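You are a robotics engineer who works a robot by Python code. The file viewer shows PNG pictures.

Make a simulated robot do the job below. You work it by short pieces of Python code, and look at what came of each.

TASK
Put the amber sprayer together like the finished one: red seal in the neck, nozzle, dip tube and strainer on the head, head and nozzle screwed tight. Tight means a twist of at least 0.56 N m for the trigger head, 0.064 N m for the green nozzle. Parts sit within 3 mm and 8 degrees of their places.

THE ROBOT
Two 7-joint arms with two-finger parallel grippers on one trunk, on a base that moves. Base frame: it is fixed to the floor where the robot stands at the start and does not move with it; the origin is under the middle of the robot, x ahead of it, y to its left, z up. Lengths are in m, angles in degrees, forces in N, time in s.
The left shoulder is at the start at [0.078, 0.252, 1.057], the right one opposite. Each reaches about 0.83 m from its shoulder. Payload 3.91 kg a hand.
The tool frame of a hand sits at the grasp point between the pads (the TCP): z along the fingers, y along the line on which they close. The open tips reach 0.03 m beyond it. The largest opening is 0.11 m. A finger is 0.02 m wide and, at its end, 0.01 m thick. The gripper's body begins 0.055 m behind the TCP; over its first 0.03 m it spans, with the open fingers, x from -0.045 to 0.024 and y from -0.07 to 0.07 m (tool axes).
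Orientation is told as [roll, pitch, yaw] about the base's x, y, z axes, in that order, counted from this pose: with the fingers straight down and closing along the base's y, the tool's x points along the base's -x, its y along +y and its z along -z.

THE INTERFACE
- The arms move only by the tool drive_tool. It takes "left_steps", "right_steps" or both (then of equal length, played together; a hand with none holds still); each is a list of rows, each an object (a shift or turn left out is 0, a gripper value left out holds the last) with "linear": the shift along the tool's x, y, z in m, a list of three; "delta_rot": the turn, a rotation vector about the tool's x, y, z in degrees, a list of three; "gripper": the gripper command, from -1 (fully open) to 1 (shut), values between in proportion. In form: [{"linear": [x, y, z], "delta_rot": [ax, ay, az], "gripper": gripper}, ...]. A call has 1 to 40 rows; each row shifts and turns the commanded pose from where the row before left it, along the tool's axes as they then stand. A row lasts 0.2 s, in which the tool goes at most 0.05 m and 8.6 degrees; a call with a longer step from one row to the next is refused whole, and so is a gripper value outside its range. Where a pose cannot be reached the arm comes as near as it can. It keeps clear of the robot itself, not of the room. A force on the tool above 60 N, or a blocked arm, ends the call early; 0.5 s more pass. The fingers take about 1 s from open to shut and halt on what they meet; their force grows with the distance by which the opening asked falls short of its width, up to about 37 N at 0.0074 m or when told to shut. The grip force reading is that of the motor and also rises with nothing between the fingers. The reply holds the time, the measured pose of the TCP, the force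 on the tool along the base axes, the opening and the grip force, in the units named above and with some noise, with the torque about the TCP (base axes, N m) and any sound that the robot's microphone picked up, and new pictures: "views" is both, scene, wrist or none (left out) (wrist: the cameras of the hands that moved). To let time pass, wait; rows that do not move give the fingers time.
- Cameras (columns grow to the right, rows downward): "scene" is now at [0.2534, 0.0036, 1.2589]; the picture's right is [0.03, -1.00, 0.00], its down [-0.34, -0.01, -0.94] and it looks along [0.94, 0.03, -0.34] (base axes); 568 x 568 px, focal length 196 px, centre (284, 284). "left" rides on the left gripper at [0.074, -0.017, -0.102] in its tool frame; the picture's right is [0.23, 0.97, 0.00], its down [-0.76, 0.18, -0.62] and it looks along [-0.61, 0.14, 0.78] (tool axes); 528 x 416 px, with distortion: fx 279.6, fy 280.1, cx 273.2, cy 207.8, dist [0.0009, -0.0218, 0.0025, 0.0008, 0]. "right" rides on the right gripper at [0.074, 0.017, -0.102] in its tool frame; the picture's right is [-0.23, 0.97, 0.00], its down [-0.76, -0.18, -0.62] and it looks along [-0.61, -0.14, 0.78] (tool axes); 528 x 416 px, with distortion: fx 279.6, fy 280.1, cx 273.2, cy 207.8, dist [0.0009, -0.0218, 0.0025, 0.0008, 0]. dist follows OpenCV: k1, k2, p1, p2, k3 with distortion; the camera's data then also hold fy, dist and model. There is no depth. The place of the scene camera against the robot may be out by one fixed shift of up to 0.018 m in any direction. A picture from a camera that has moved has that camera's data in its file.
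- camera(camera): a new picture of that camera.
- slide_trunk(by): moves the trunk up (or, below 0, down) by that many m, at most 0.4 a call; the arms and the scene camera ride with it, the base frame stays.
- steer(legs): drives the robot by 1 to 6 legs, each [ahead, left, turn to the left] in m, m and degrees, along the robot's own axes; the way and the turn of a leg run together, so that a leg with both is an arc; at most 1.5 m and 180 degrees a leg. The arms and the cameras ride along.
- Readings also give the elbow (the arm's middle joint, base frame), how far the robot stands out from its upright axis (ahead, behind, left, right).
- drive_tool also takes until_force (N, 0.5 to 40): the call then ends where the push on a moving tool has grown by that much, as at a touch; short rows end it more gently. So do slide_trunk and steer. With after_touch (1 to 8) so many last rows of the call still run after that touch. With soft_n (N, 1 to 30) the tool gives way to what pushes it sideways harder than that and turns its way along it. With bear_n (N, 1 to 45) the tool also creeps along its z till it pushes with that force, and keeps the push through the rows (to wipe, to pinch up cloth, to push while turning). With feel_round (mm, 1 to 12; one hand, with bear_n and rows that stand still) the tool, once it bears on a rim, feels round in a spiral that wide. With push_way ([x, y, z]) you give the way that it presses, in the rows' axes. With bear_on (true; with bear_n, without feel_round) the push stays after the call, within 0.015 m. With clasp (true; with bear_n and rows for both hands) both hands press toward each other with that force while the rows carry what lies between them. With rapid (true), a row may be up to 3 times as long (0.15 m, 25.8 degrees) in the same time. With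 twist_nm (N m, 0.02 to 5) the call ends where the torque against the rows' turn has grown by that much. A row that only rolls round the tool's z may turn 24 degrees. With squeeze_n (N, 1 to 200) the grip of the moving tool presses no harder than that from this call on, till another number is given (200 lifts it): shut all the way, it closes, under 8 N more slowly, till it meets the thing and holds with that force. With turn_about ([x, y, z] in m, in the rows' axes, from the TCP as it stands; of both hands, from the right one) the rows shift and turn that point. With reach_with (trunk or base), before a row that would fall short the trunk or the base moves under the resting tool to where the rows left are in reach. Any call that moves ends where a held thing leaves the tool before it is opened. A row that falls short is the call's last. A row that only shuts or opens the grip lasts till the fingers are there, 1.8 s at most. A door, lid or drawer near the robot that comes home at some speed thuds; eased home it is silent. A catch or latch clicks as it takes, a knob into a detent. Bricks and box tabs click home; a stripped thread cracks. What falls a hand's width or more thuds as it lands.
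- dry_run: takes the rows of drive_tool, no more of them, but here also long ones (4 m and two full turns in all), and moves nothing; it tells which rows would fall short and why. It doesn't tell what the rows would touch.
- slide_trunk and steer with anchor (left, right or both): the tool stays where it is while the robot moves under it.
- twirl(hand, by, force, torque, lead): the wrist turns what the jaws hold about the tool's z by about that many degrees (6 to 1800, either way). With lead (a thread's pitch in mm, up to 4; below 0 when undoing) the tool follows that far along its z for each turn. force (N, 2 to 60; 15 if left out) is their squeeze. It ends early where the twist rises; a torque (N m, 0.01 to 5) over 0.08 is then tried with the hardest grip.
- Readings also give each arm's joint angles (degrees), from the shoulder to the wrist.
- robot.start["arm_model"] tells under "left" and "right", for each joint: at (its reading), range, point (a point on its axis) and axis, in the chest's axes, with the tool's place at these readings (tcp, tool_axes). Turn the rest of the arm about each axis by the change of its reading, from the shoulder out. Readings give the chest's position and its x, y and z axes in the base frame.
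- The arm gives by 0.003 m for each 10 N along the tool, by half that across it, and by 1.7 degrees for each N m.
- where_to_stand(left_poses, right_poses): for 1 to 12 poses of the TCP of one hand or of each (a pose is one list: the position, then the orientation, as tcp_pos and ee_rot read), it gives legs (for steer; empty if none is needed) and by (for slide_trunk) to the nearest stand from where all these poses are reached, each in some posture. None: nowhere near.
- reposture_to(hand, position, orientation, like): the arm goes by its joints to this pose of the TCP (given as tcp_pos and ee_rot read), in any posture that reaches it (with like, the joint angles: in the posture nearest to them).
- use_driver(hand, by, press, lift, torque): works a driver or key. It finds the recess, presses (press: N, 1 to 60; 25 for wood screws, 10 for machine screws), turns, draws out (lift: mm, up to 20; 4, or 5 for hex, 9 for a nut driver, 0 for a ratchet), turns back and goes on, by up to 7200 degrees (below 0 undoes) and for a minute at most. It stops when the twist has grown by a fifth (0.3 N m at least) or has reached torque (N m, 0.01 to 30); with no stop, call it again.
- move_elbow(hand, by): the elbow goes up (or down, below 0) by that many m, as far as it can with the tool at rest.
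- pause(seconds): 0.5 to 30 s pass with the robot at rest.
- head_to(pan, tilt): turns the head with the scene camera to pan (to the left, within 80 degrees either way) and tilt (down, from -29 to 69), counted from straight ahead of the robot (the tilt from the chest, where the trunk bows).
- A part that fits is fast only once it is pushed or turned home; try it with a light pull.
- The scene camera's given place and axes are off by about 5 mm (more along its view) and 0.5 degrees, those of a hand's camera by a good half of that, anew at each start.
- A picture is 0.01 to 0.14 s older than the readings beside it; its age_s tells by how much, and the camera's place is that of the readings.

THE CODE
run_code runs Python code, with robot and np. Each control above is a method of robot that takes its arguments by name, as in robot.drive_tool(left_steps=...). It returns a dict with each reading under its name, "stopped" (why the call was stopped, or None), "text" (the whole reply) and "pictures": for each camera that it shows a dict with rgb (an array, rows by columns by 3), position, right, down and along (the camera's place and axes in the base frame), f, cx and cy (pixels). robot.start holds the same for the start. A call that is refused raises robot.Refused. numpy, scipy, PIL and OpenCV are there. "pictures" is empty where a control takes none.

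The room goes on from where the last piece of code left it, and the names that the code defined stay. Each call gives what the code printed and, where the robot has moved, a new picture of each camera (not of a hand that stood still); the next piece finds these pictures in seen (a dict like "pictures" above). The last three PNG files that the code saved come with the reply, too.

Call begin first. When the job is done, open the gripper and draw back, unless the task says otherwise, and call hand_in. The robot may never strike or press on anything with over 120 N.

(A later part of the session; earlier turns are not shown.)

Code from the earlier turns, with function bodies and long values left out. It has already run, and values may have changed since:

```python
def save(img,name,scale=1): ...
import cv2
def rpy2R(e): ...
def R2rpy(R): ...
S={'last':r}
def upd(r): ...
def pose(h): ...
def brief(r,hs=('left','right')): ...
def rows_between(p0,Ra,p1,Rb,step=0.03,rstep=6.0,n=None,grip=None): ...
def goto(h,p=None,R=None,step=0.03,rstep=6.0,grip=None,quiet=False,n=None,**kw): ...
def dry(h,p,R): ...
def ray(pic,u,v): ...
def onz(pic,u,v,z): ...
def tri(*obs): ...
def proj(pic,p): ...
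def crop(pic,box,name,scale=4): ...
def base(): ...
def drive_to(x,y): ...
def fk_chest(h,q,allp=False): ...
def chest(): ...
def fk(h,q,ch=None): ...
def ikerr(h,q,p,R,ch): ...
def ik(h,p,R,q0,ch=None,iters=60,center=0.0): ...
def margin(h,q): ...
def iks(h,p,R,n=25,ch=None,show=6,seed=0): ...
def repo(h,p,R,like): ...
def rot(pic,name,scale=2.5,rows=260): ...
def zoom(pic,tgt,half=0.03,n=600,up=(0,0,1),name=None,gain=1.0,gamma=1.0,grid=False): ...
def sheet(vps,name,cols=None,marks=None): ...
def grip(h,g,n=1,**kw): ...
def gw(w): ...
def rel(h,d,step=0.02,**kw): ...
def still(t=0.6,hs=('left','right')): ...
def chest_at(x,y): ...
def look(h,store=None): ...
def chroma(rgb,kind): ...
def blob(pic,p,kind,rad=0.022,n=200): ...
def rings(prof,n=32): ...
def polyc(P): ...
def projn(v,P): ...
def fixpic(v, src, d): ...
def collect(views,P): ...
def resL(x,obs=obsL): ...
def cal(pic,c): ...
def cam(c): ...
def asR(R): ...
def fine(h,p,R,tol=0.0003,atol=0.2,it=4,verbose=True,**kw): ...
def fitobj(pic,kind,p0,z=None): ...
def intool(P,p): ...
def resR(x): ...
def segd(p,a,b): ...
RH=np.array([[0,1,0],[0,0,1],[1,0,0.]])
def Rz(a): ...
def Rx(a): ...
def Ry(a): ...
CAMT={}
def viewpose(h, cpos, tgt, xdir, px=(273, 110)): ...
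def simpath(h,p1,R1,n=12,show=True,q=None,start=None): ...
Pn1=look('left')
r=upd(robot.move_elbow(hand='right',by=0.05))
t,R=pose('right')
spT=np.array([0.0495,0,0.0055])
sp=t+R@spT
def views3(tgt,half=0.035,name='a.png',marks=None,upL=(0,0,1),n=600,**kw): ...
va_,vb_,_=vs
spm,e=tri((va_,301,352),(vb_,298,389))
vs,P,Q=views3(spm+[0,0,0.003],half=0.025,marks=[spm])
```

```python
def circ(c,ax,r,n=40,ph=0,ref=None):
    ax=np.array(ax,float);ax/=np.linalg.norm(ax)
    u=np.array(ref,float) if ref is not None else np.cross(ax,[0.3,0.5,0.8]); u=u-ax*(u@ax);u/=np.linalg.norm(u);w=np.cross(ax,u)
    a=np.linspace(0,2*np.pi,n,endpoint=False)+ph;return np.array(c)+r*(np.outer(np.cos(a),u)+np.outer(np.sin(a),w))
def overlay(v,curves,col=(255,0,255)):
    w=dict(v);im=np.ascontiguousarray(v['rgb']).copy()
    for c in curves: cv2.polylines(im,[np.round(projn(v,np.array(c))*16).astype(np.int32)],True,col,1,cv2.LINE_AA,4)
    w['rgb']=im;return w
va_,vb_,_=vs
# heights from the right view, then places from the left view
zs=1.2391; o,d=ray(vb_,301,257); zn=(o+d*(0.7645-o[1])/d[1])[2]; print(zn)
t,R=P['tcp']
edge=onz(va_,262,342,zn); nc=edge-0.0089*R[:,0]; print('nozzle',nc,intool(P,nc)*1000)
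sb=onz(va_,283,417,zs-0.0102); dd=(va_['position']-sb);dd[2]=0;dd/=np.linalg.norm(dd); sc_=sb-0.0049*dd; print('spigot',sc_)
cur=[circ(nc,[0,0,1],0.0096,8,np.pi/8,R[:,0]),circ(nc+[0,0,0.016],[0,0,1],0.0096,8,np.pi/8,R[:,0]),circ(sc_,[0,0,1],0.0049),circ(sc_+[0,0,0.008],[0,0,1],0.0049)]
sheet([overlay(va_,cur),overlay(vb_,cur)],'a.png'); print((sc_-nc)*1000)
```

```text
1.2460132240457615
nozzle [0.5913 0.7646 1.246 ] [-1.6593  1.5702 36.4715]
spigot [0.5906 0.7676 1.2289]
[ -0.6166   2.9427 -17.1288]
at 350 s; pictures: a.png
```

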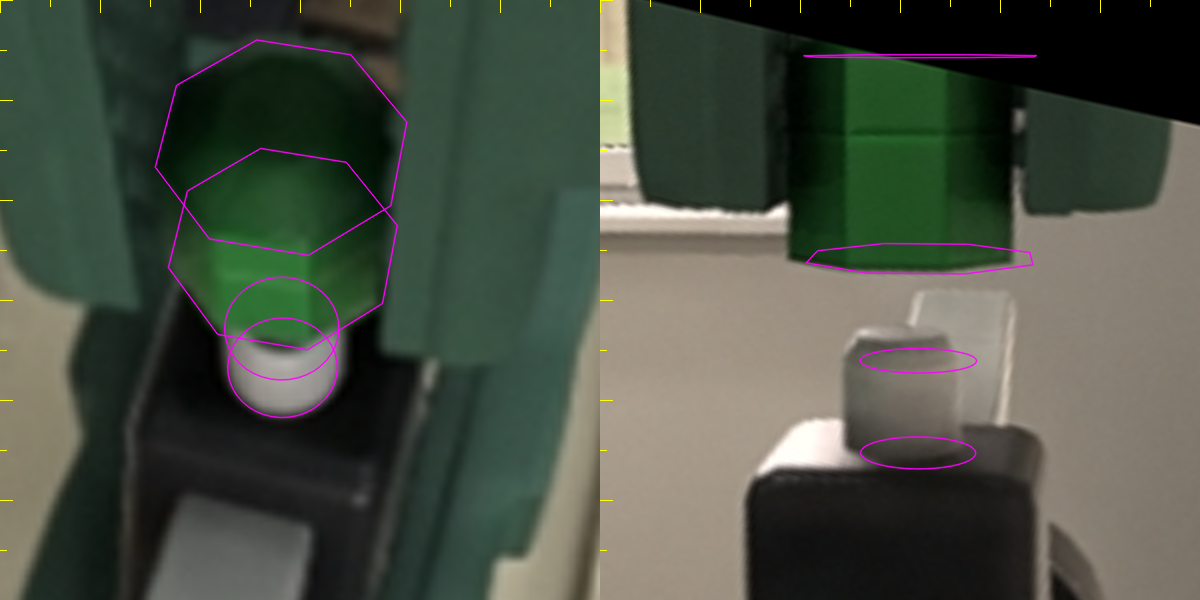

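```python
rel('left',[0.0,0.0027,-0.003],step=0.002)
vs,P,Q=views3(spm+[0,0,0.003],half=0.025)
```

```text
t 351.3 stopped: None
  left [0.5893, 0.7661, 1.2776] [-0.1, -0.1, -84.9] F [-0.3, 0.1, 0.4] M [0.02, 0.02, -0.04] w 0.0174 ff 11.8 q [130.2, 0.2, -102.6, 56.9, -57.7, 97.0, 150.5]
  >> left joints allow a turn about the tool's z of: [320.0, -30.0]
at 352 s; pictures: scene, a.png
```

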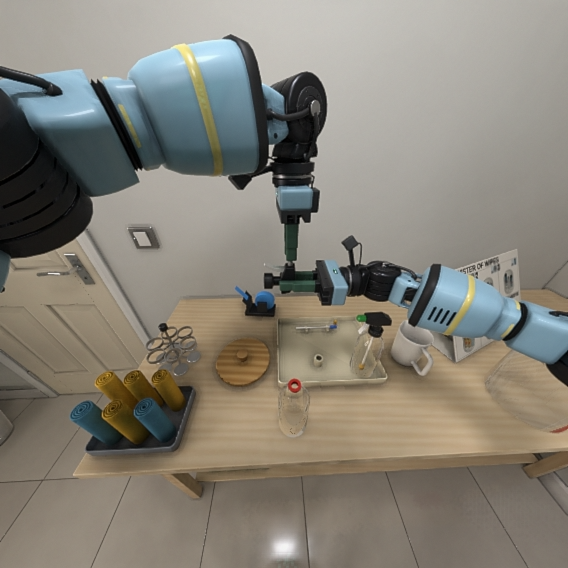

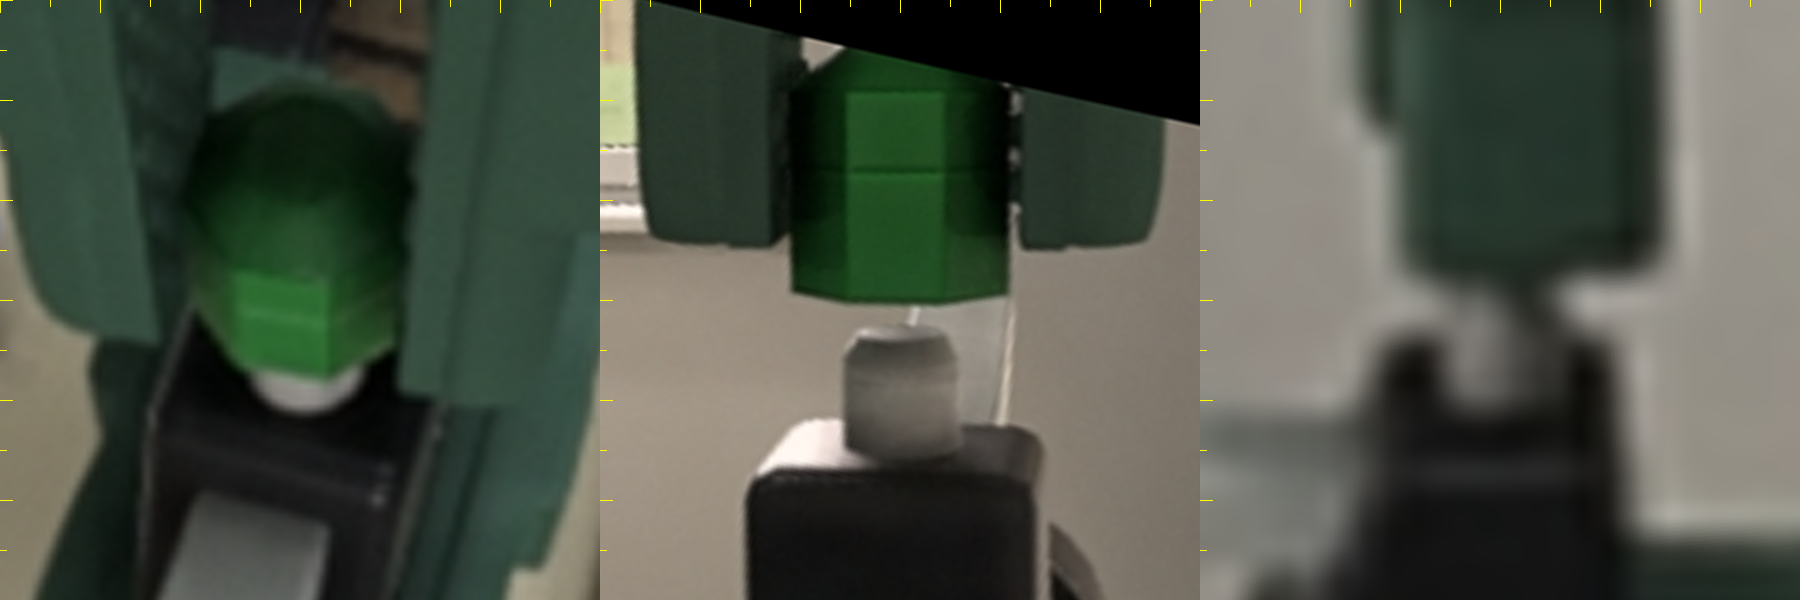

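```python
va_,vb_,_=vs
o,d=ray(vb_,300,289); zn=(o+d*(0.767-o[1])/d[1])[2]; print(zn)
t,R=P['tcp']
edge=onz(va_,285,375,zn); nc=edge-0.0089*R[:,0]; print('nozzle',nc,intool(P,nc)*1000)
sb=onz(va_,306,412,zs-0.0102); dd=(va_['position']-sb);dd[2]=0;dd/=np.linalg.norm(dd); sc_=sb-0.0049*dd; print('spigot',sc_)
print((sc_-nc)*1000)
```

```text
1.2429853852395574
nozzle [0.5889 0.7656 1.243 ] [-0.4221 -0.8194 35.0014]
spigot [0.5888 0.7663 1.2289]
[ -0.1135   0.6449 -14.1009]
at 352 s; pictures: none, as the robot has not moved
```

```python
rel('left',[0.0,0.0005,-0.002],step=0.002,quiet=True)
rel('left',[0.0,0.0,-0.014],step=0.001,until_force=3)
vs,P,Q=views3(spm+[0,0,0.0],half=0.025); brief(S['last'])
```

```text
t 355.3 stopped: stopped in row 11 (left hand): the force on the tool changed by as much as was asked; the commanded pose now lies on the row's line, as far along as the tool got
  left [0.5889, 0.7675, 1.2681] [-0.1, -0.1, -84.9] F [-0.1, 0.0, 0.0] M [0.02, -0.01, 0.0] w 0.0174 ff 11.5 q [129.5, 0.8, -103.0, 58.6, -58.2, 95.7, 151.2]
  >> left joints allow a turn about the tool's z of: [320.0, -30.0]
  >> stopped in row 11 (left hand): the force on the tool changed by as much as was asked; the commanded pose now lies on the row's line, as far along as the tool got
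t 355.8 stopped: None
  left [0.5888, 0.7675, 1.2681] [-0.1, -0.1, -84.9] F [0.2, -0.5, -0.5] M [-0.01, -0.01, 0.0] w 0.0174 ff 11.1 q [129.5, 0.8, -103.0, 58.6, -58.2, 95.7, 151.2]
  right [0.5901, 0.7615, 1.1877] [127.1, 89.6, 37.1] F [0.0, 0.4, -0.7] M [-0.05, 0.04, 0.03] w 0.0229 ff 36.9 q [87.6, 38.1, -83.5, 91.3, -8.1, 37.5, -91.7]
at 356 s; pictures: scene, right, left, a.png
```

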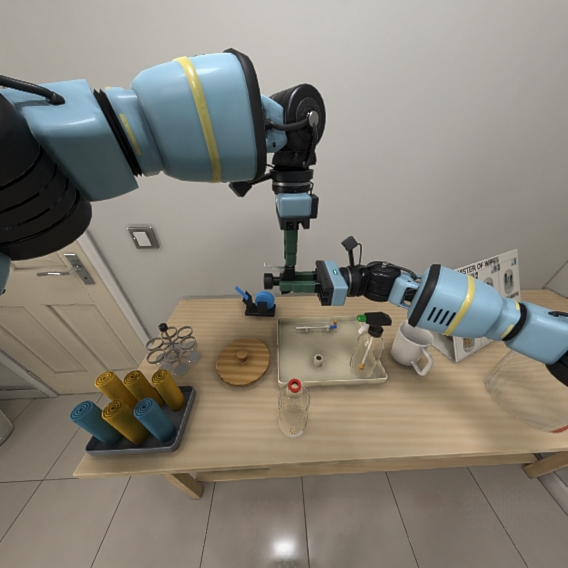

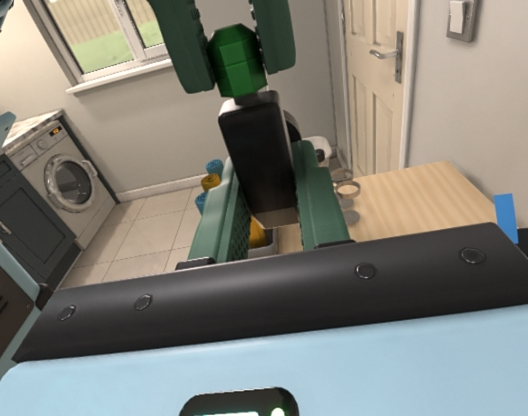

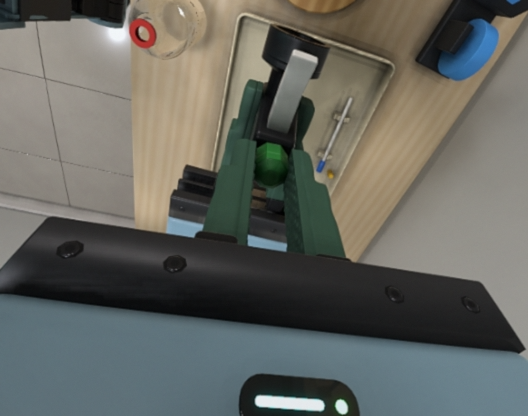

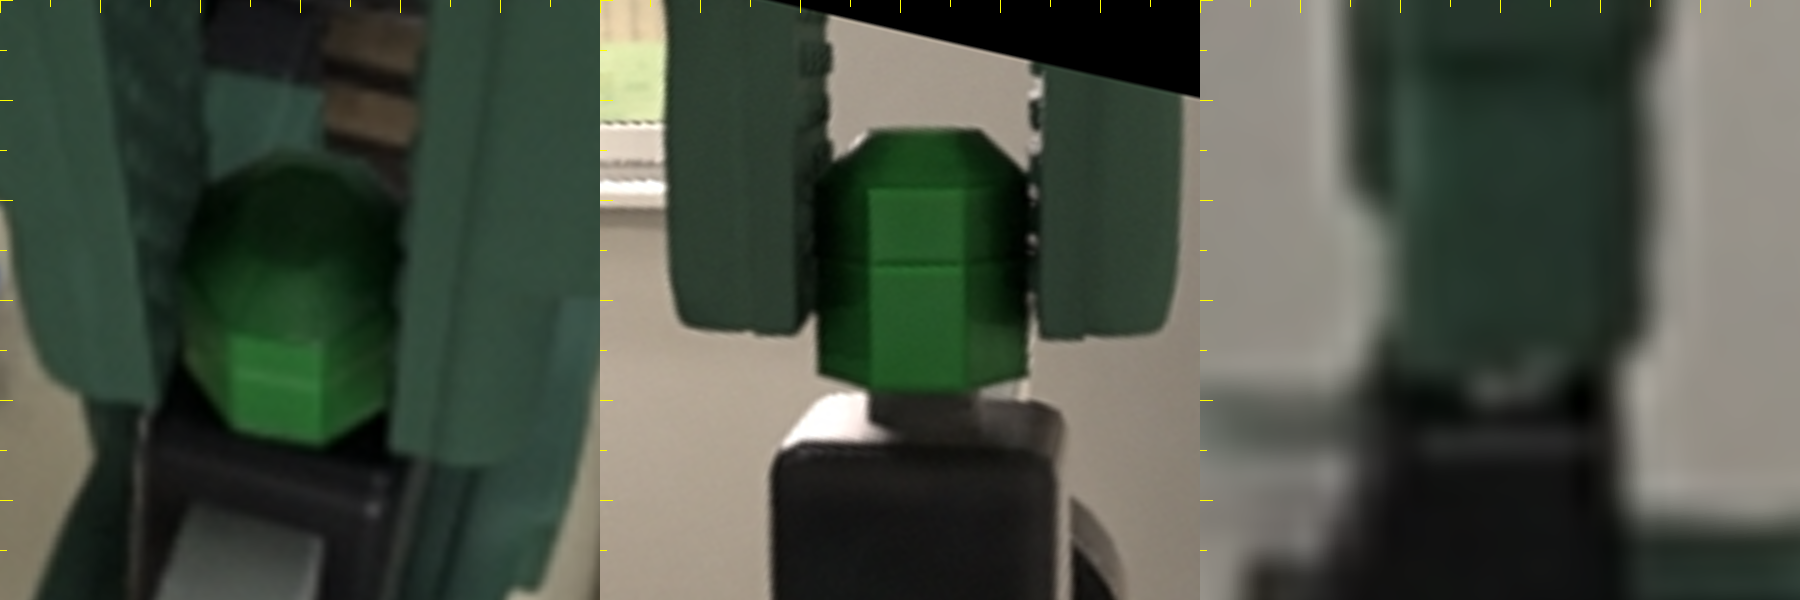

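```python
def meanFM(n=8,dt=0.5):
    A=[]
    for i in range(n):
        r=upd(robot.pause(seconds=dt));A.append(r['left_force']+r['left_moment']+r['right_force']+r['right_moment'])
    A=np.array(A);m=A.mean(0);print('L F',np.round(m[:3],1),'M',np.round(m[3:6],3),' R F',np.round(m[6:9],1),'M',np.round(m[9:],3),'sd M',np.round(A[:,3:6].std(),3));return m
m0=meanFM()
Qraw0=Q['raw']
def rview(tt,half=0.02,n=450,**kw):
    # a view of the right camera, fixed to the right tool (free of pose noise)
    Q=cam('right');cp,CR=CAMT['right'];w=dict(Q);w['position']=cp;w['right'],w['down'],w['along']=CR.T
    return zoom(w,tt,half,n,up=(1,0,0),**kw)
NV=[rview(spT)]
r=upd(robot.drive_tool(left_steps=[{'delta_rot':[0,0,8]}]*15,bear_n=3,twist_nm=0.06)); brief(r)
NV.append(rview(spT)); meanFM(4); sheet(NV,'a.png')
```

```text
L F [-0.6  0.   0.1] M [ 0.004 -0.024  0.005]  R F [ 0.4  0.3 -0.4] M [-0.026  0.049  0.   ] sd M 0.025
t 363.3 stopped: None
  left [0.5901, 0.7675, 1.2668] [-0.1, 0.0, 155.1] F [0.5, -0.9, 2.9] M [0.02, -0.01, 0.0] w 0.0174 ff 11.3 q [122.6, 1.4, -90.1, 58.5, -70.4, 102.3, 34.3]
  right [0.5901, 0.7603, 1.1876] [93.1, 89.8, 3.1] F [-0.9, 1.4, -4.3] M [-0.11, -0.01, 0.01] w 0.0229 ff 37.1 q [87.7, 38.1, -83.6, 91.3, -8.3, 37.5, -91.7]
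  >> left joints allow a turn about the tool's z of: [200.0, -140.0]
L F [-0.5 -0.8  3.9] M [ 0.035 -0.005  0.018]  R F [ 0.1  0.3 -4. ] M [-0.112 -0.01  -0.012] sd M 0.025
at 365 s; pictures: scene, right, left, a.png
```

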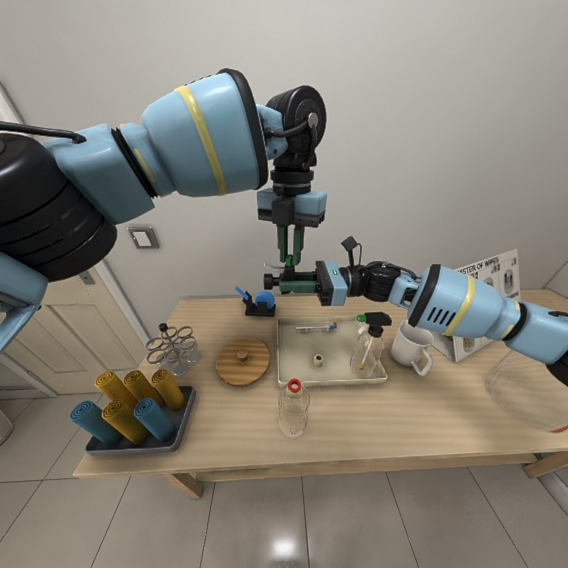

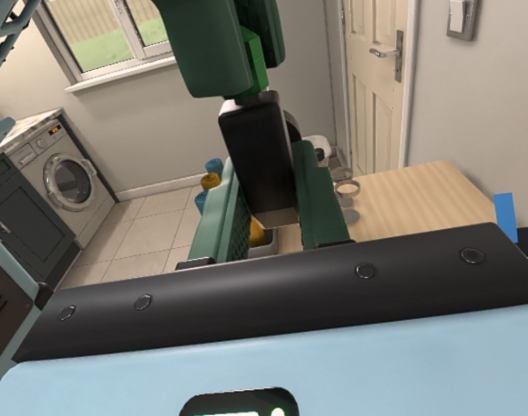

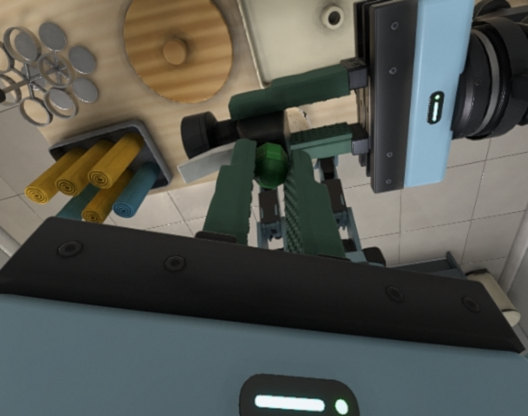

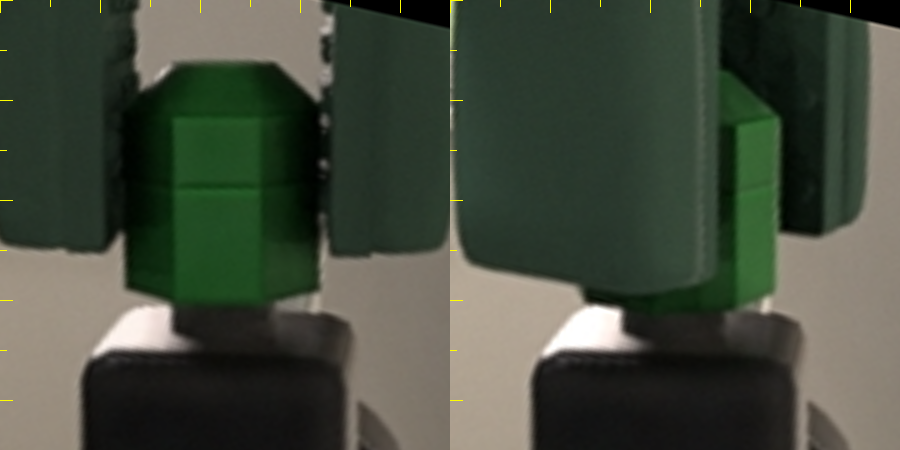

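```python
r=upd(robot.drive_tool(left_steps=[{'delta_rot':[0,0,7.5]}]*8,bear_n=3,twist_nm=0.06)); brief(r)
NV.append(rview(spT))
if not r['stopped']:
    r=upd(robot.drive_tool(left_steps=[{'delta_rot':[0,0,7.5]}]*18,bear_n=3,twist_nm=0.06)); brief(r)
    NV.append(rview(spT))
meanFM(4); sheet(NV,'a.png')
```

```text
t 367.4 stopped: None
  left [0.59, 0.7673, 1.2667] [0.3, -0.2, 95.1] F [-0.1, -0.7, 3.1] M [0.0, -0.08, 0.01] w 0.0174 ff 11.0 q [120.1, 1.2, -85.3, 58.3, -74.7, 105.0, -24.8]
  right [0.5902, 0.7604, 1.1879] [69.6, 90.0, -20.5] F [1.1, 0.8, -3.3] M [-0.13, 0.11, -0.02] w 0.0229 ff 37.6 q [87.8, 38.1, -83.7, 91.3, -8.2, 37.4, -91.5]
  >> left joints allow a turn about the tool's z of: [140.0, -200.0]
t 371.5 stopped: None
  left [0.5883, 0.7681, 1.266] [-0.2, 0.1, -40.1] F [-1.0, -0.3, 3.4] M [0.05, 0.0, 0.03] w 0.0174 ff 11.4 q [116.2, 1.0, -78.0, 58.7, -81.5, 108.9, -158.9]
  right [0.5905, 0.7601, 1.1881] [92.7, 89.9, 2.8] F [0.9, 0.2, -3.2] M [-0.07, 0.09, 0.0] w 0.0229 ff 37.2 q [87.8, 38.1, -83.7, 91.3, -8.2, 37.4, -91.5]
  >> left joints allow a turn about the tool's z of: [10.0, -350.0]
L F [-1.2 -0.6  2.8] M [ 0.022 -0.01   0.015]  R F [ 0.8  1.  -3.8] M [-0.1    0.09  -0.025] sd M 0.024
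at 374 s; pictures: scene, right, left, a.png
```

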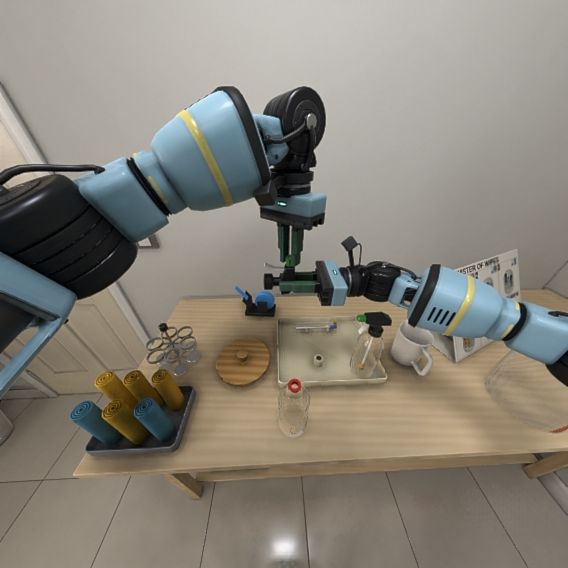

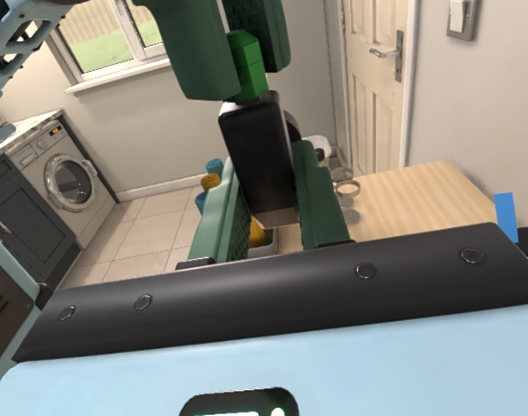

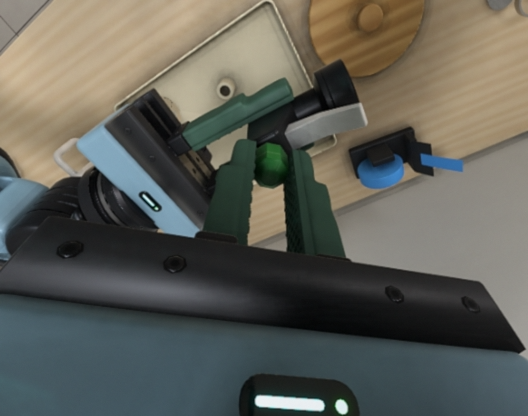

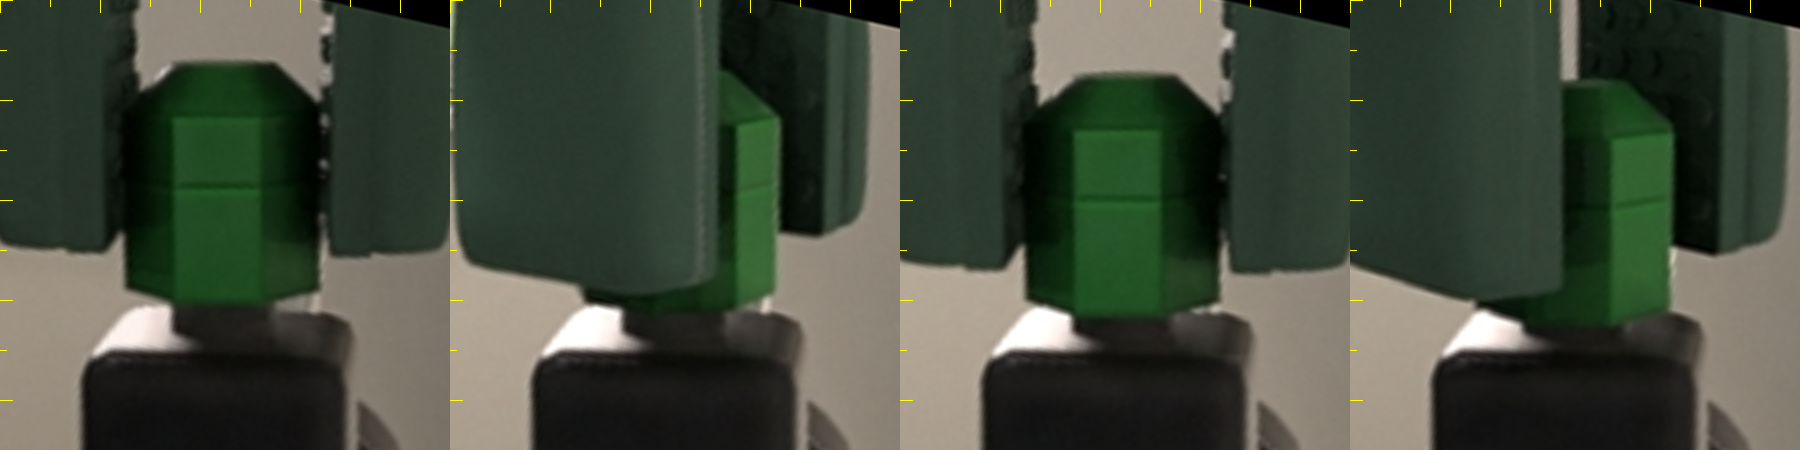

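```python
r=upd(robot.drive_tool(left_steps=[{'gripper':gw(0.034)},{'linear':[0,0,-0.001]}]+[{'delta_rot':[0,0,-15]}]*21+[{}])); brief(r,('left',))
vs,P,Q=views3(spm+[0,0,0.0],half=0.025)
```

```text
t 379.1 stopped: None
  left [0.5888, 0.7684, 1.266] [0.0, 0.0, -85.0] F [0.1, 0.4, 0.4] M [0.0, 0.03, -0.01] w 0.0342 ff 0.1 q [136.6, -1.7, -117.3, 58.8, -44.6, 89.1, 146.1]
  >> left joints allow a turn about the tool's z of: [320.0, -30.0]
at 380 s; pictures: scene, right, left, a.png
```

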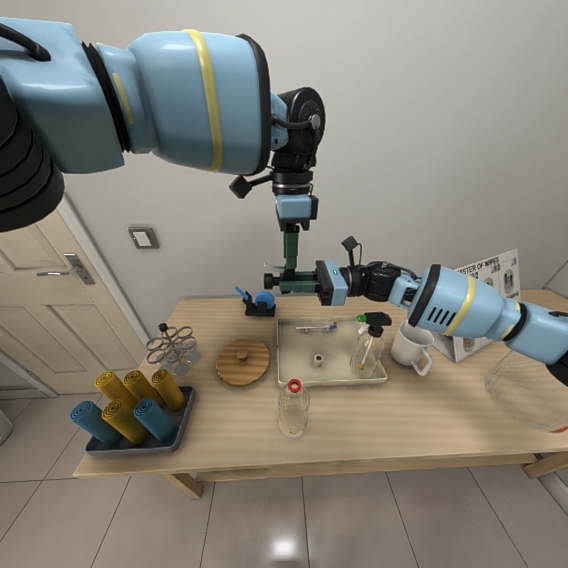

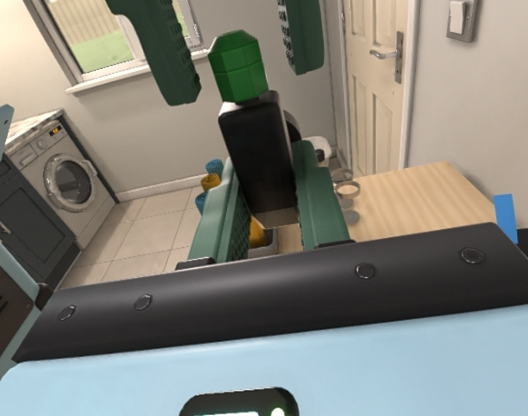

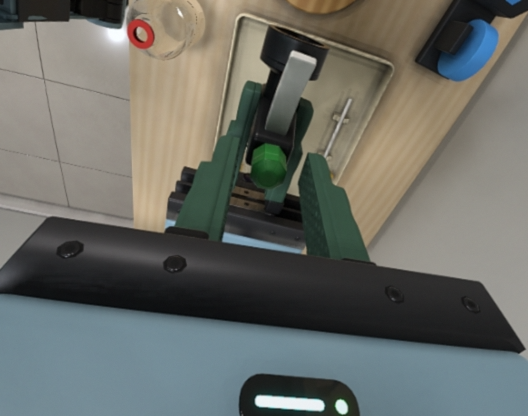

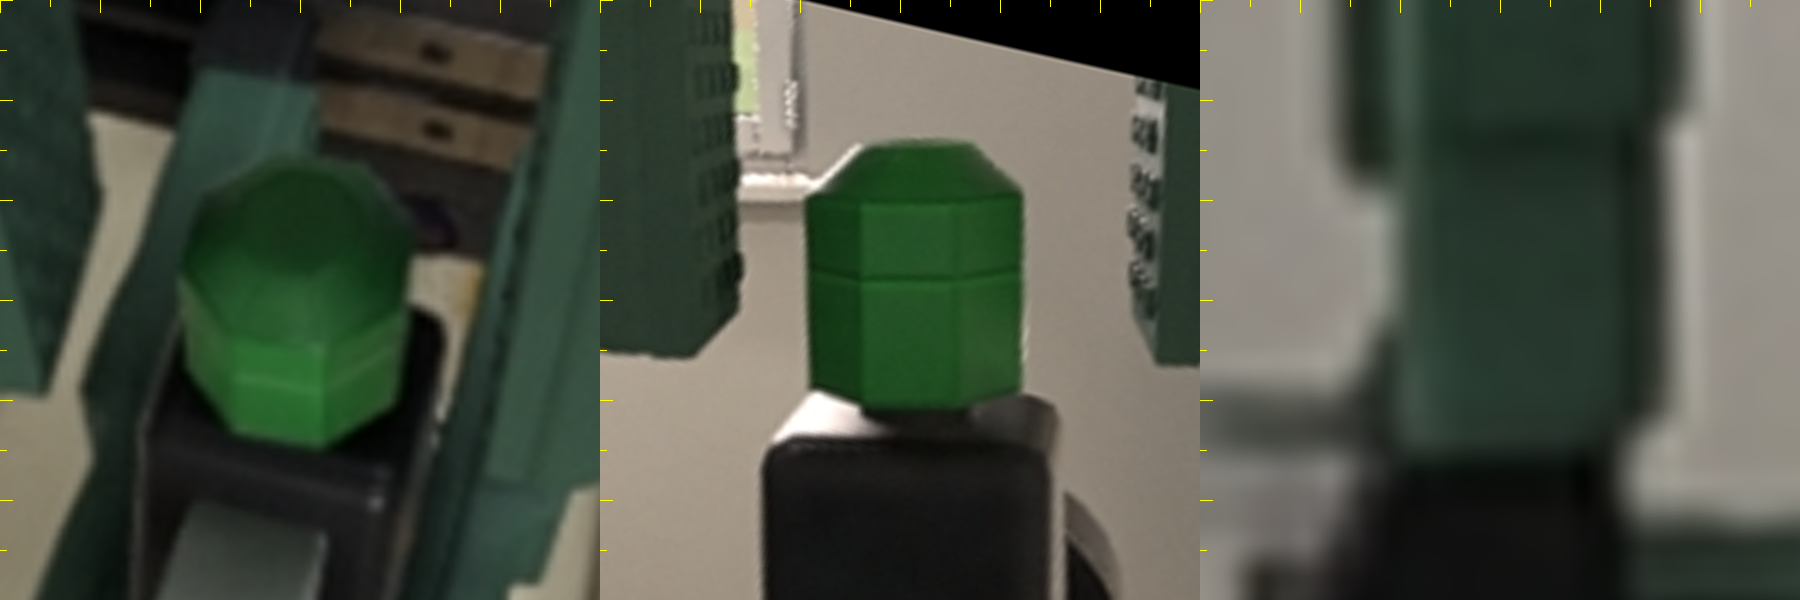

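```python
rel('left',[-0.0012,0,0.0007],quiet=True)
grip('left',1,n=3,squeeze_n=8)
m0=meanFM(6)
NV=[rview(spT)]
r=upd(robot.drive_tool(left_steps=[{'delta_rot':[0,0,4]}]*40,bear_n=2,twist_nm=0.04)); brief(r)
NV.append(rview(spT)); meanFM(6); sheet(NV,'a.png')
```

```text
t 382.3 stopped: None
  left [0.59, 0.768, 1.2669] [0.0, 0.0, -84.9] F [-0.7, -0.2, -0.9] M [-0.02, 0.02, 0.05] w 0.0171 ff 10.7 q [136.7, -1.7, -117.2, 58.9, -44.5, 89.1, 146.2]
  >> left joints allow a turn about the tool's z of: [320.0, -30.0]
L F [-0.1  0.   0.1] M [-0.002  0.003  0.   ]  R F [-0.1  0.1 -0.4] M [-0.017 -0.     0.018] sd M 0.025
t 393.9 stopped: None
  left [0.5894, 0.7678, 1.2649] [0.0, -0.2, 114.8] F [3.0, -1.7, 2.5] M [-0.01, -0.12, 0.02] w 0.0171 ff 10.6 q [124.9, 1.4, -94.6, 58.8, -66.2, 99.9, -6.6]
  right [0.5888, 0.7599, 1.1887] [74.5, 89.7, -15.5] F [-1.4, 1.3, -2.2] M [-0.16, -0.03, -0.01] w 0.0229 ff 37.1 q [87.9, 38.1, -83.7, 91.4, -8.3, 37.4, -91.6]
  >> left joints allow a turn about the tool's z of: [170.0, -190.0]
L F [ 1.8 -2.1  2. ] M [-0.015 -0.11   0.013]  R F [-2.2  1.8 -2.8] M [-0.15  -0.048 -0.005] sd M 0.057
at 397 s; pictures: scene, right, left, a.png
```

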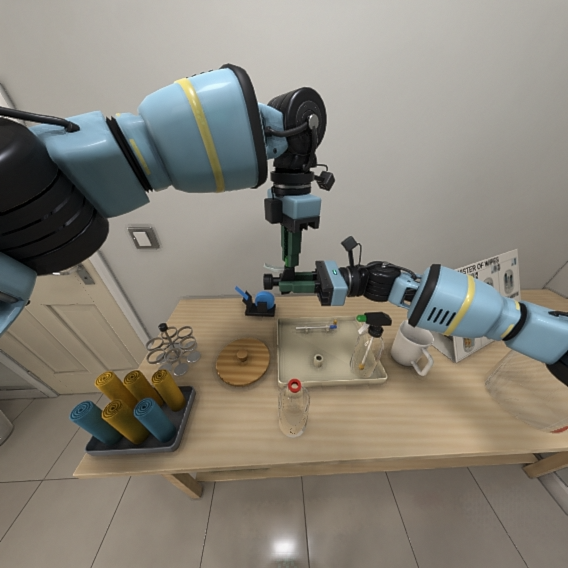

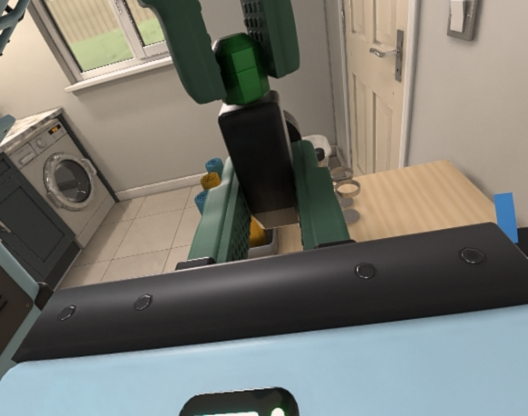

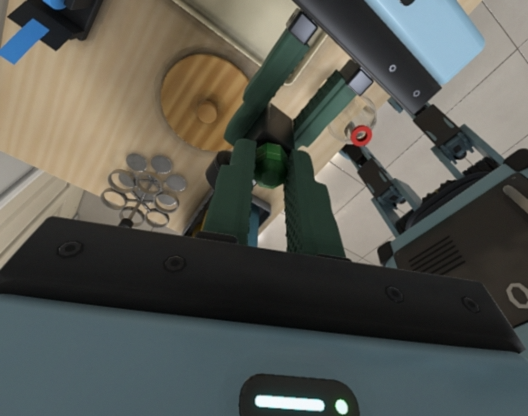

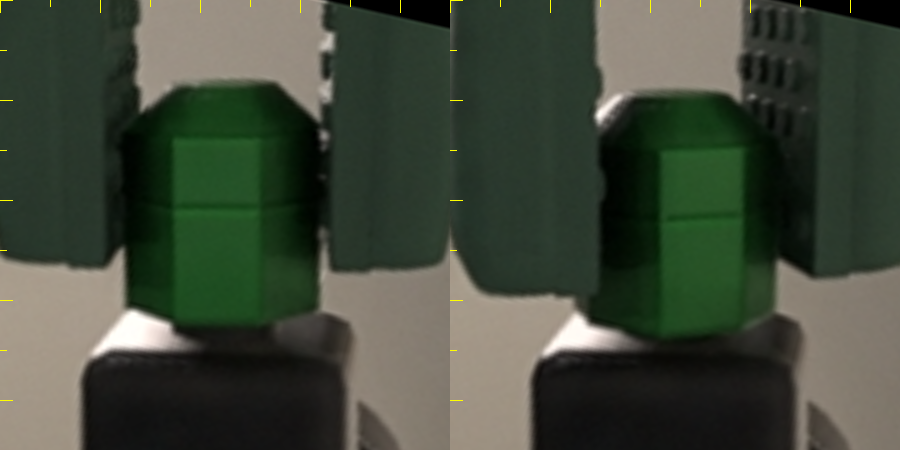

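```python
r=upd(robot.drive_tool(left_steps=[{'delta_rot':[0,0,3.5]}]*40,bear_n=2,twist_nm=0.04)); brief(r)
NV.append(rview(spT)); meanFM(8); sheet(NV,'a.png')
```

```text
t 405.3 stopped: None
  left [0.589, 0.7668, 1.2659] [0.2, 0.1, -25.0] F [0.7, 0.2, 1.9] M [0.05, -0.02, 0.02] w 0.0171 ff 10.3 q [118.6, 1.5, -82.7, 59.3, -77.3, 106.2, -144.0]
  right [0.5887, 0.7604, 1.1887] [120.4, 89.7, 30.3] F [-0.2, 0.5, -3.0] M [-0.03, 0.03, 0.01] w 0.0229 ff 36.9 q [87.6, 38.2, -83.5, 91.3, -8.2, 37.5, -91.8]
  >> left joints allow a turn about the tool's z of: [30.0, -330.0]
L F [-0.2  0.3  2.8] M [ 0.004  0.004 -0.006]  R F [ 0.4 -0.7 -2.9] M [-0.016  0.029 -0.018] sd M 0.021
at 409 s; pictures: scene, right, left, a.png
```

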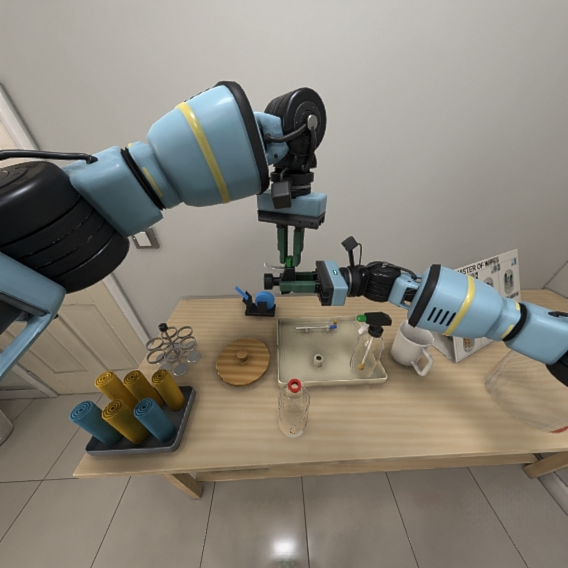

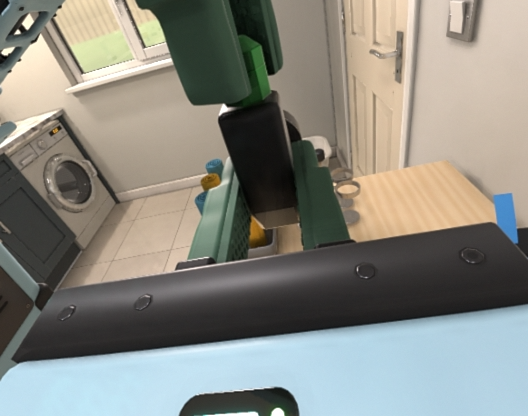

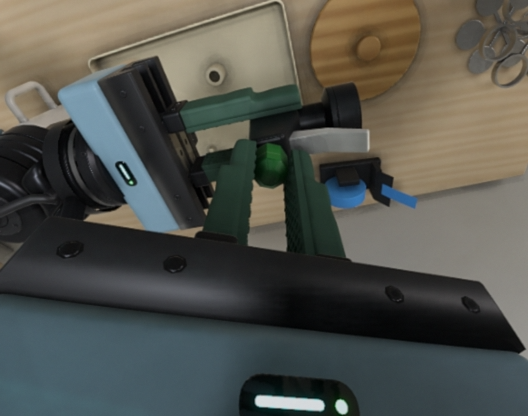

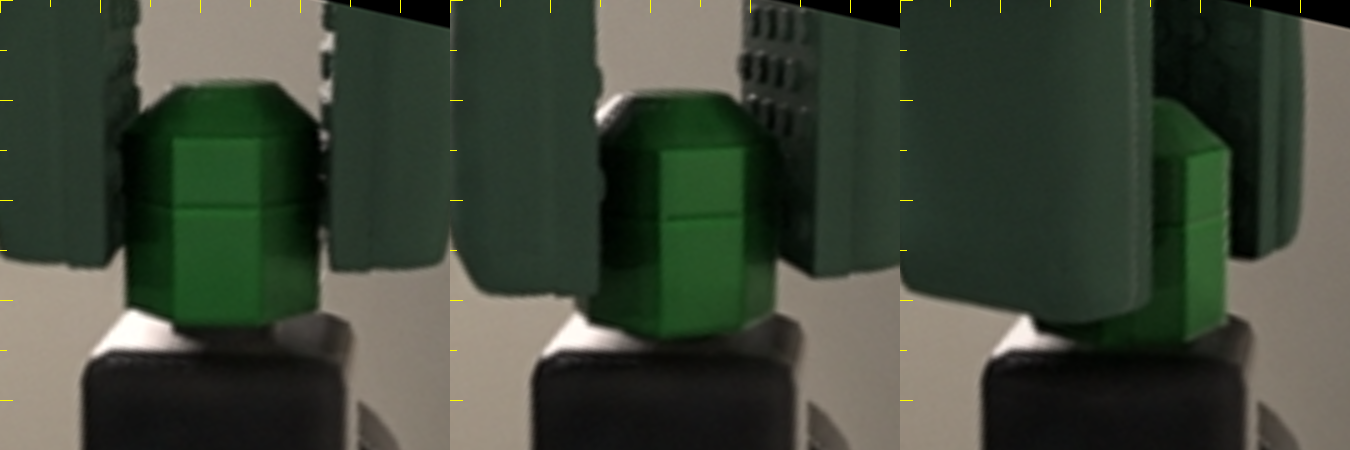

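```python
r=upd(robot.drive_tool(left_steps=[{'gripper':gw(0.032)},{'linear':[0,0,-0.0015]}]+[{'delta_rot':[0,0,-15]}]*9+[{}])); brief(r,('left',))
NV=[rview(spT)]
grip('left',1,n=3,squeeze_n=8)
m0=meanFM(6)
r=upd(robot.drive_tool(left_steps=[{'delta_rot':[0,0,2]}]*40,bear_n=2,twist_nm=0.04)); brief(r)
NV.append(rview(spT)); meanFM(8); sheet(NV,'a.png')
```

```text
t 412.3 stopped: None
  left [0.5879, 0.768, 1.2643] [0.0, 0.1, 110.4] F [-0.3, -0.5, -0.2] M [0.0, -0.02, -0.01] w 0.0323 ff 0.0 q [127.2, 1.9, -96.7, 60.0, -63.8, 98.6, -11.0]
  >> left joints allow a turn about the tool's z of: [160.0, -200.0]
t 414.2 stopped: None
  left [0.5881, 0.7688, 1.2655] [-0.1, 0.0, 109.9] F [1.0, 0.7, 0.2] M [0.0, -0.02, -0.01] w 0.0174 ff 10.2 q [127.1, 1.9, -96.7, 59.9, -63.9, 98.6, -11.5]
  >> left joints allow a turn about the tool's z of: [160.0, -200.0]
L F [ 0.5 -0.   0.3] M [ 0.003 -0.018  0.008]  R F [-0.9  0.6  0.1] M [ 0.002 -0.048 -0.008] sd M 0.027
t 425.6 stopped: None
  left [0.5895, 0.7683, 1.2634] [0.1, -0.1, 30.2] F [4.5, -0.1, 1.7] M [0.02, -0.18, 0.05] w 0.0174 ff 10.2 q [122.5, 2.1, -88.3, 59.9, -71.8, 103.0, -89.3]
  right [0.5876, 0.7604, 1.1876] [106.9, 89.7, 17.0] F [-3.2, 0.1, -1.6] M [-0.04, -0.11, 0.0] w 0.0229 ff 36.5 q [88.6, 38.5, -83.5, 92.2, -8.4, 37.1, -91.1]
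  >> left joints allow a turn about the tool's z of: [80.0, -280.0]
L F [4.3 0.1 1.9] M [ 0.005 -0.167  0.02 ]  R F [-3.8  0.1 -2.4] M [-0.03  -0.135  0.   ] sd M 0.087
at 430 s; pictures: scene, right, left, a.png
```

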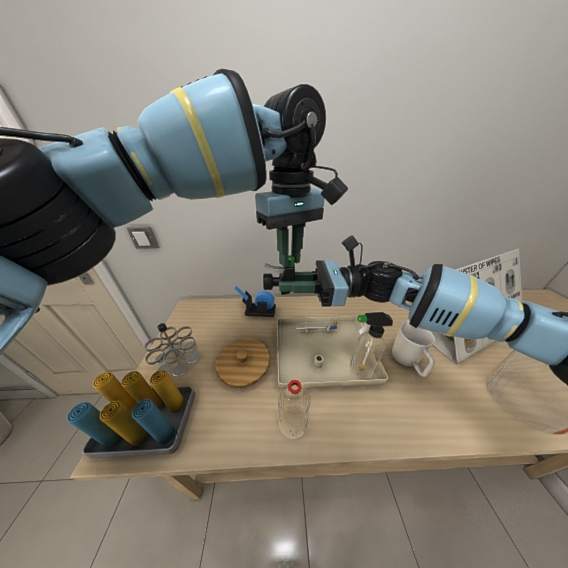

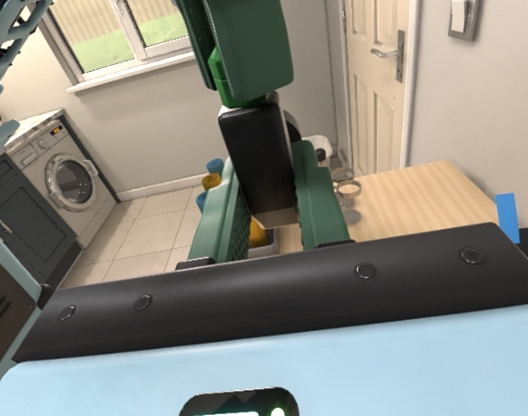

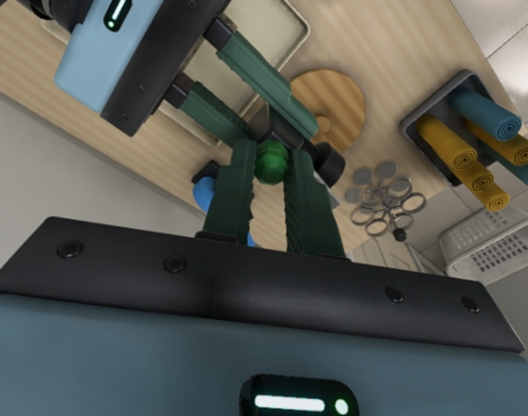

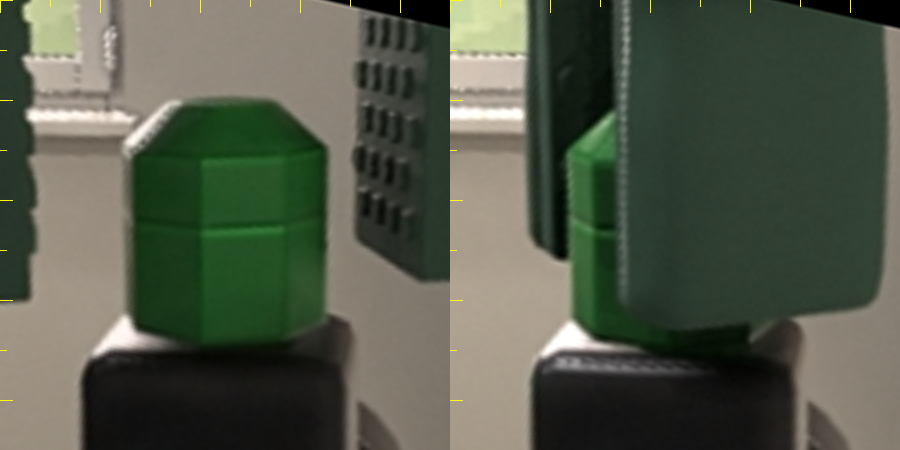

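```python
rel('left',[0.0013,0,0],quiet=True); meanFM(4)
r=upd(robot.drive_tool(left_steps=[{'delta_rot':[0,0,1.5]}]*40,bear_n=2,twist_nm=0.04)); brief(r)
NV.append(rview(spT)); meanFM(12); sheet(NV,'a.png')
```

```text
L F [1.3 0.2 2.8] M [ 0.    -0.038  0.008]  R F [-1.9 -1.2 -3. ] M [ 0.005 -0.105  0.003] sd M 0.028
t 433.4 stopped: stopped in row 3 (left hand): the torque grew by the amount asked; the commanded pose is now the measured one
  left [0.5901, 0.7677, 1.2634] [0.0, -0.3, 26.8] F [1.2, -0.4, 1.7] M [-0.03, 0.03, -0.01] w 0.0174 ff 10.4 q [122.4, 1.7, -88.1, 59.3, -72.2, 103.3, -93.0]
  right [0.5887, 0.7598, 1.1895] [135.9, 89.6, 46.1] F [-0.6, -0.3, -0.9] M [0.02, -0.11, 0.0] w 0.0229 ff 37.6 q [88.5, 38.5, -83.4, 92.0, -8.3, 37.2, -91.2]
  >> left joints allow a turn about the tool's z of: [80.0, -280.0]
  >> stopped in row 3 (left hand): the torque grew by the amount asked; the commanded pose is now the measured one
L F [0.5 0.1 0.1] M [-0.027  0.033 -0.012]  R F [-0.6 -0.1 -0.4] M [ 0.01  -0.081  0.021] sd M 0.033
at 440 s; pictures: scene, right, left, a.png
```

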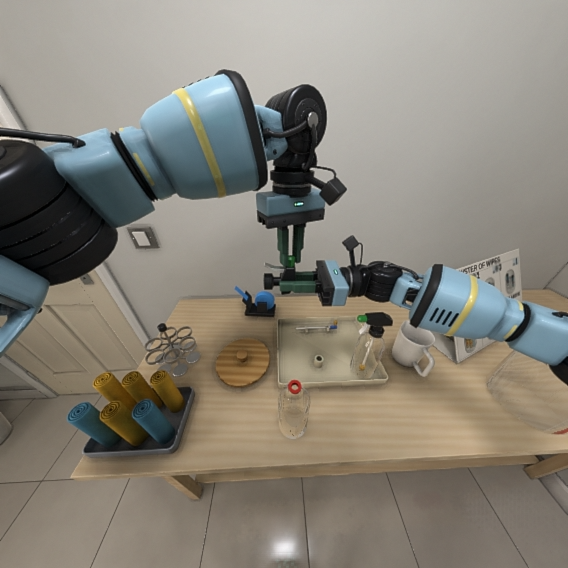

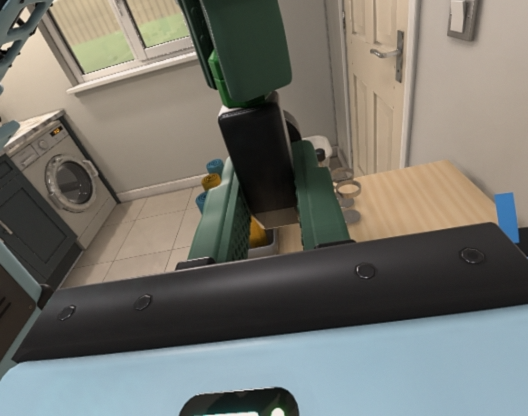

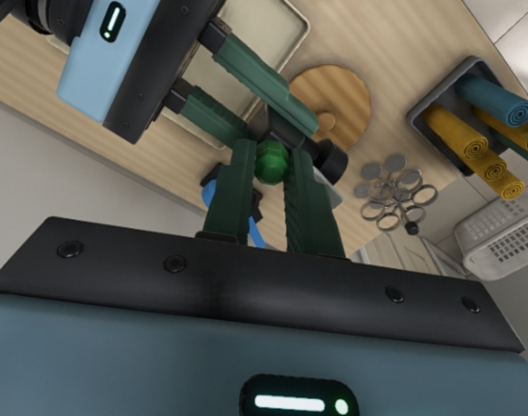

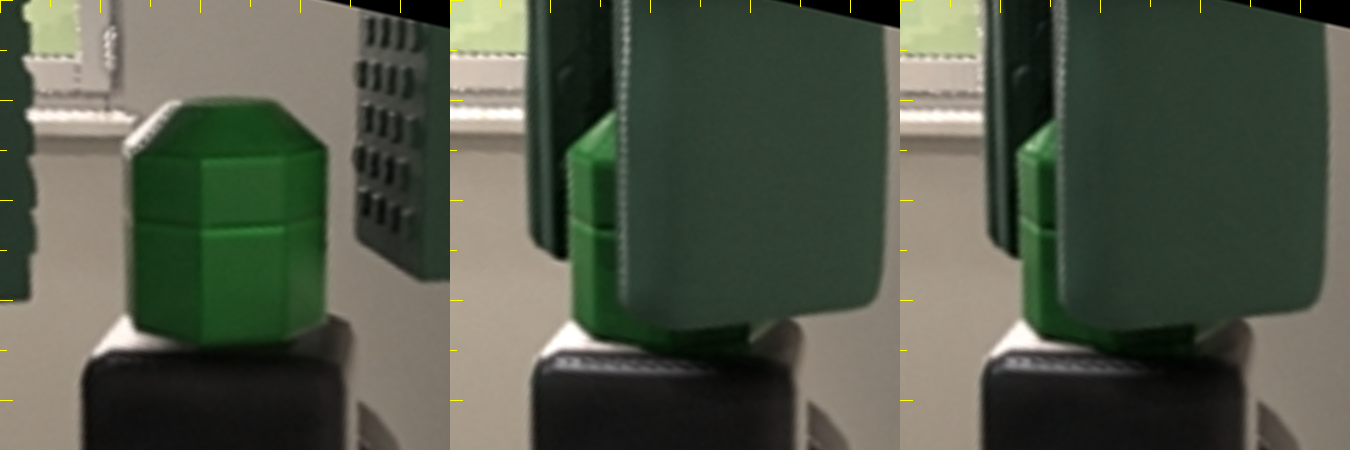

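```python
def twistL(n=10):
    A=[]
    for i in range(n):
        r=upd(robot.pause(seconds=0.5));A.append(r['left_force']+r['left_moment']+r['right_force']+r['right_moment'])
    m=np.array(A).mean(0)
    dp=pose('left')[0]-pose('right')[0]
    mr=m[9:]-np.cross(dp,m[6:9])
    return m[5],-mr[2],m
for k in range(8):
    r=upd(robot.drive_tool(left_steps=[{'delta_rot':[0,0,1.0]}]*2))
    a,b,m=twistL(); print(k,r['left_ee_rot'],r['left_grip_width'],'twist L %.3f R %.3f'%(a,b),np.round(m[:3],1),[l for l in r['text'].split('\n') if 'sound' in l or 'hear' in l])
    if (a+b)/2>0.06: break
```

```text
0 [0.2, -0.1, 25.0] 0.0174 twist L 0.051 R 0.037 [ 0.4 -0.1  0. ] []
1 [0.1, -0.1, 23.2] 0.0174 twist L 0.055 R 0.037 [ 0.2 -0.4  0.1] []
2 [0.1, -0.2, 20.8] 0.0174 twist L 0.070 R 0.055 [0.8 0.6 0.1] []
at 457 s; pictures: scene, right, left
```

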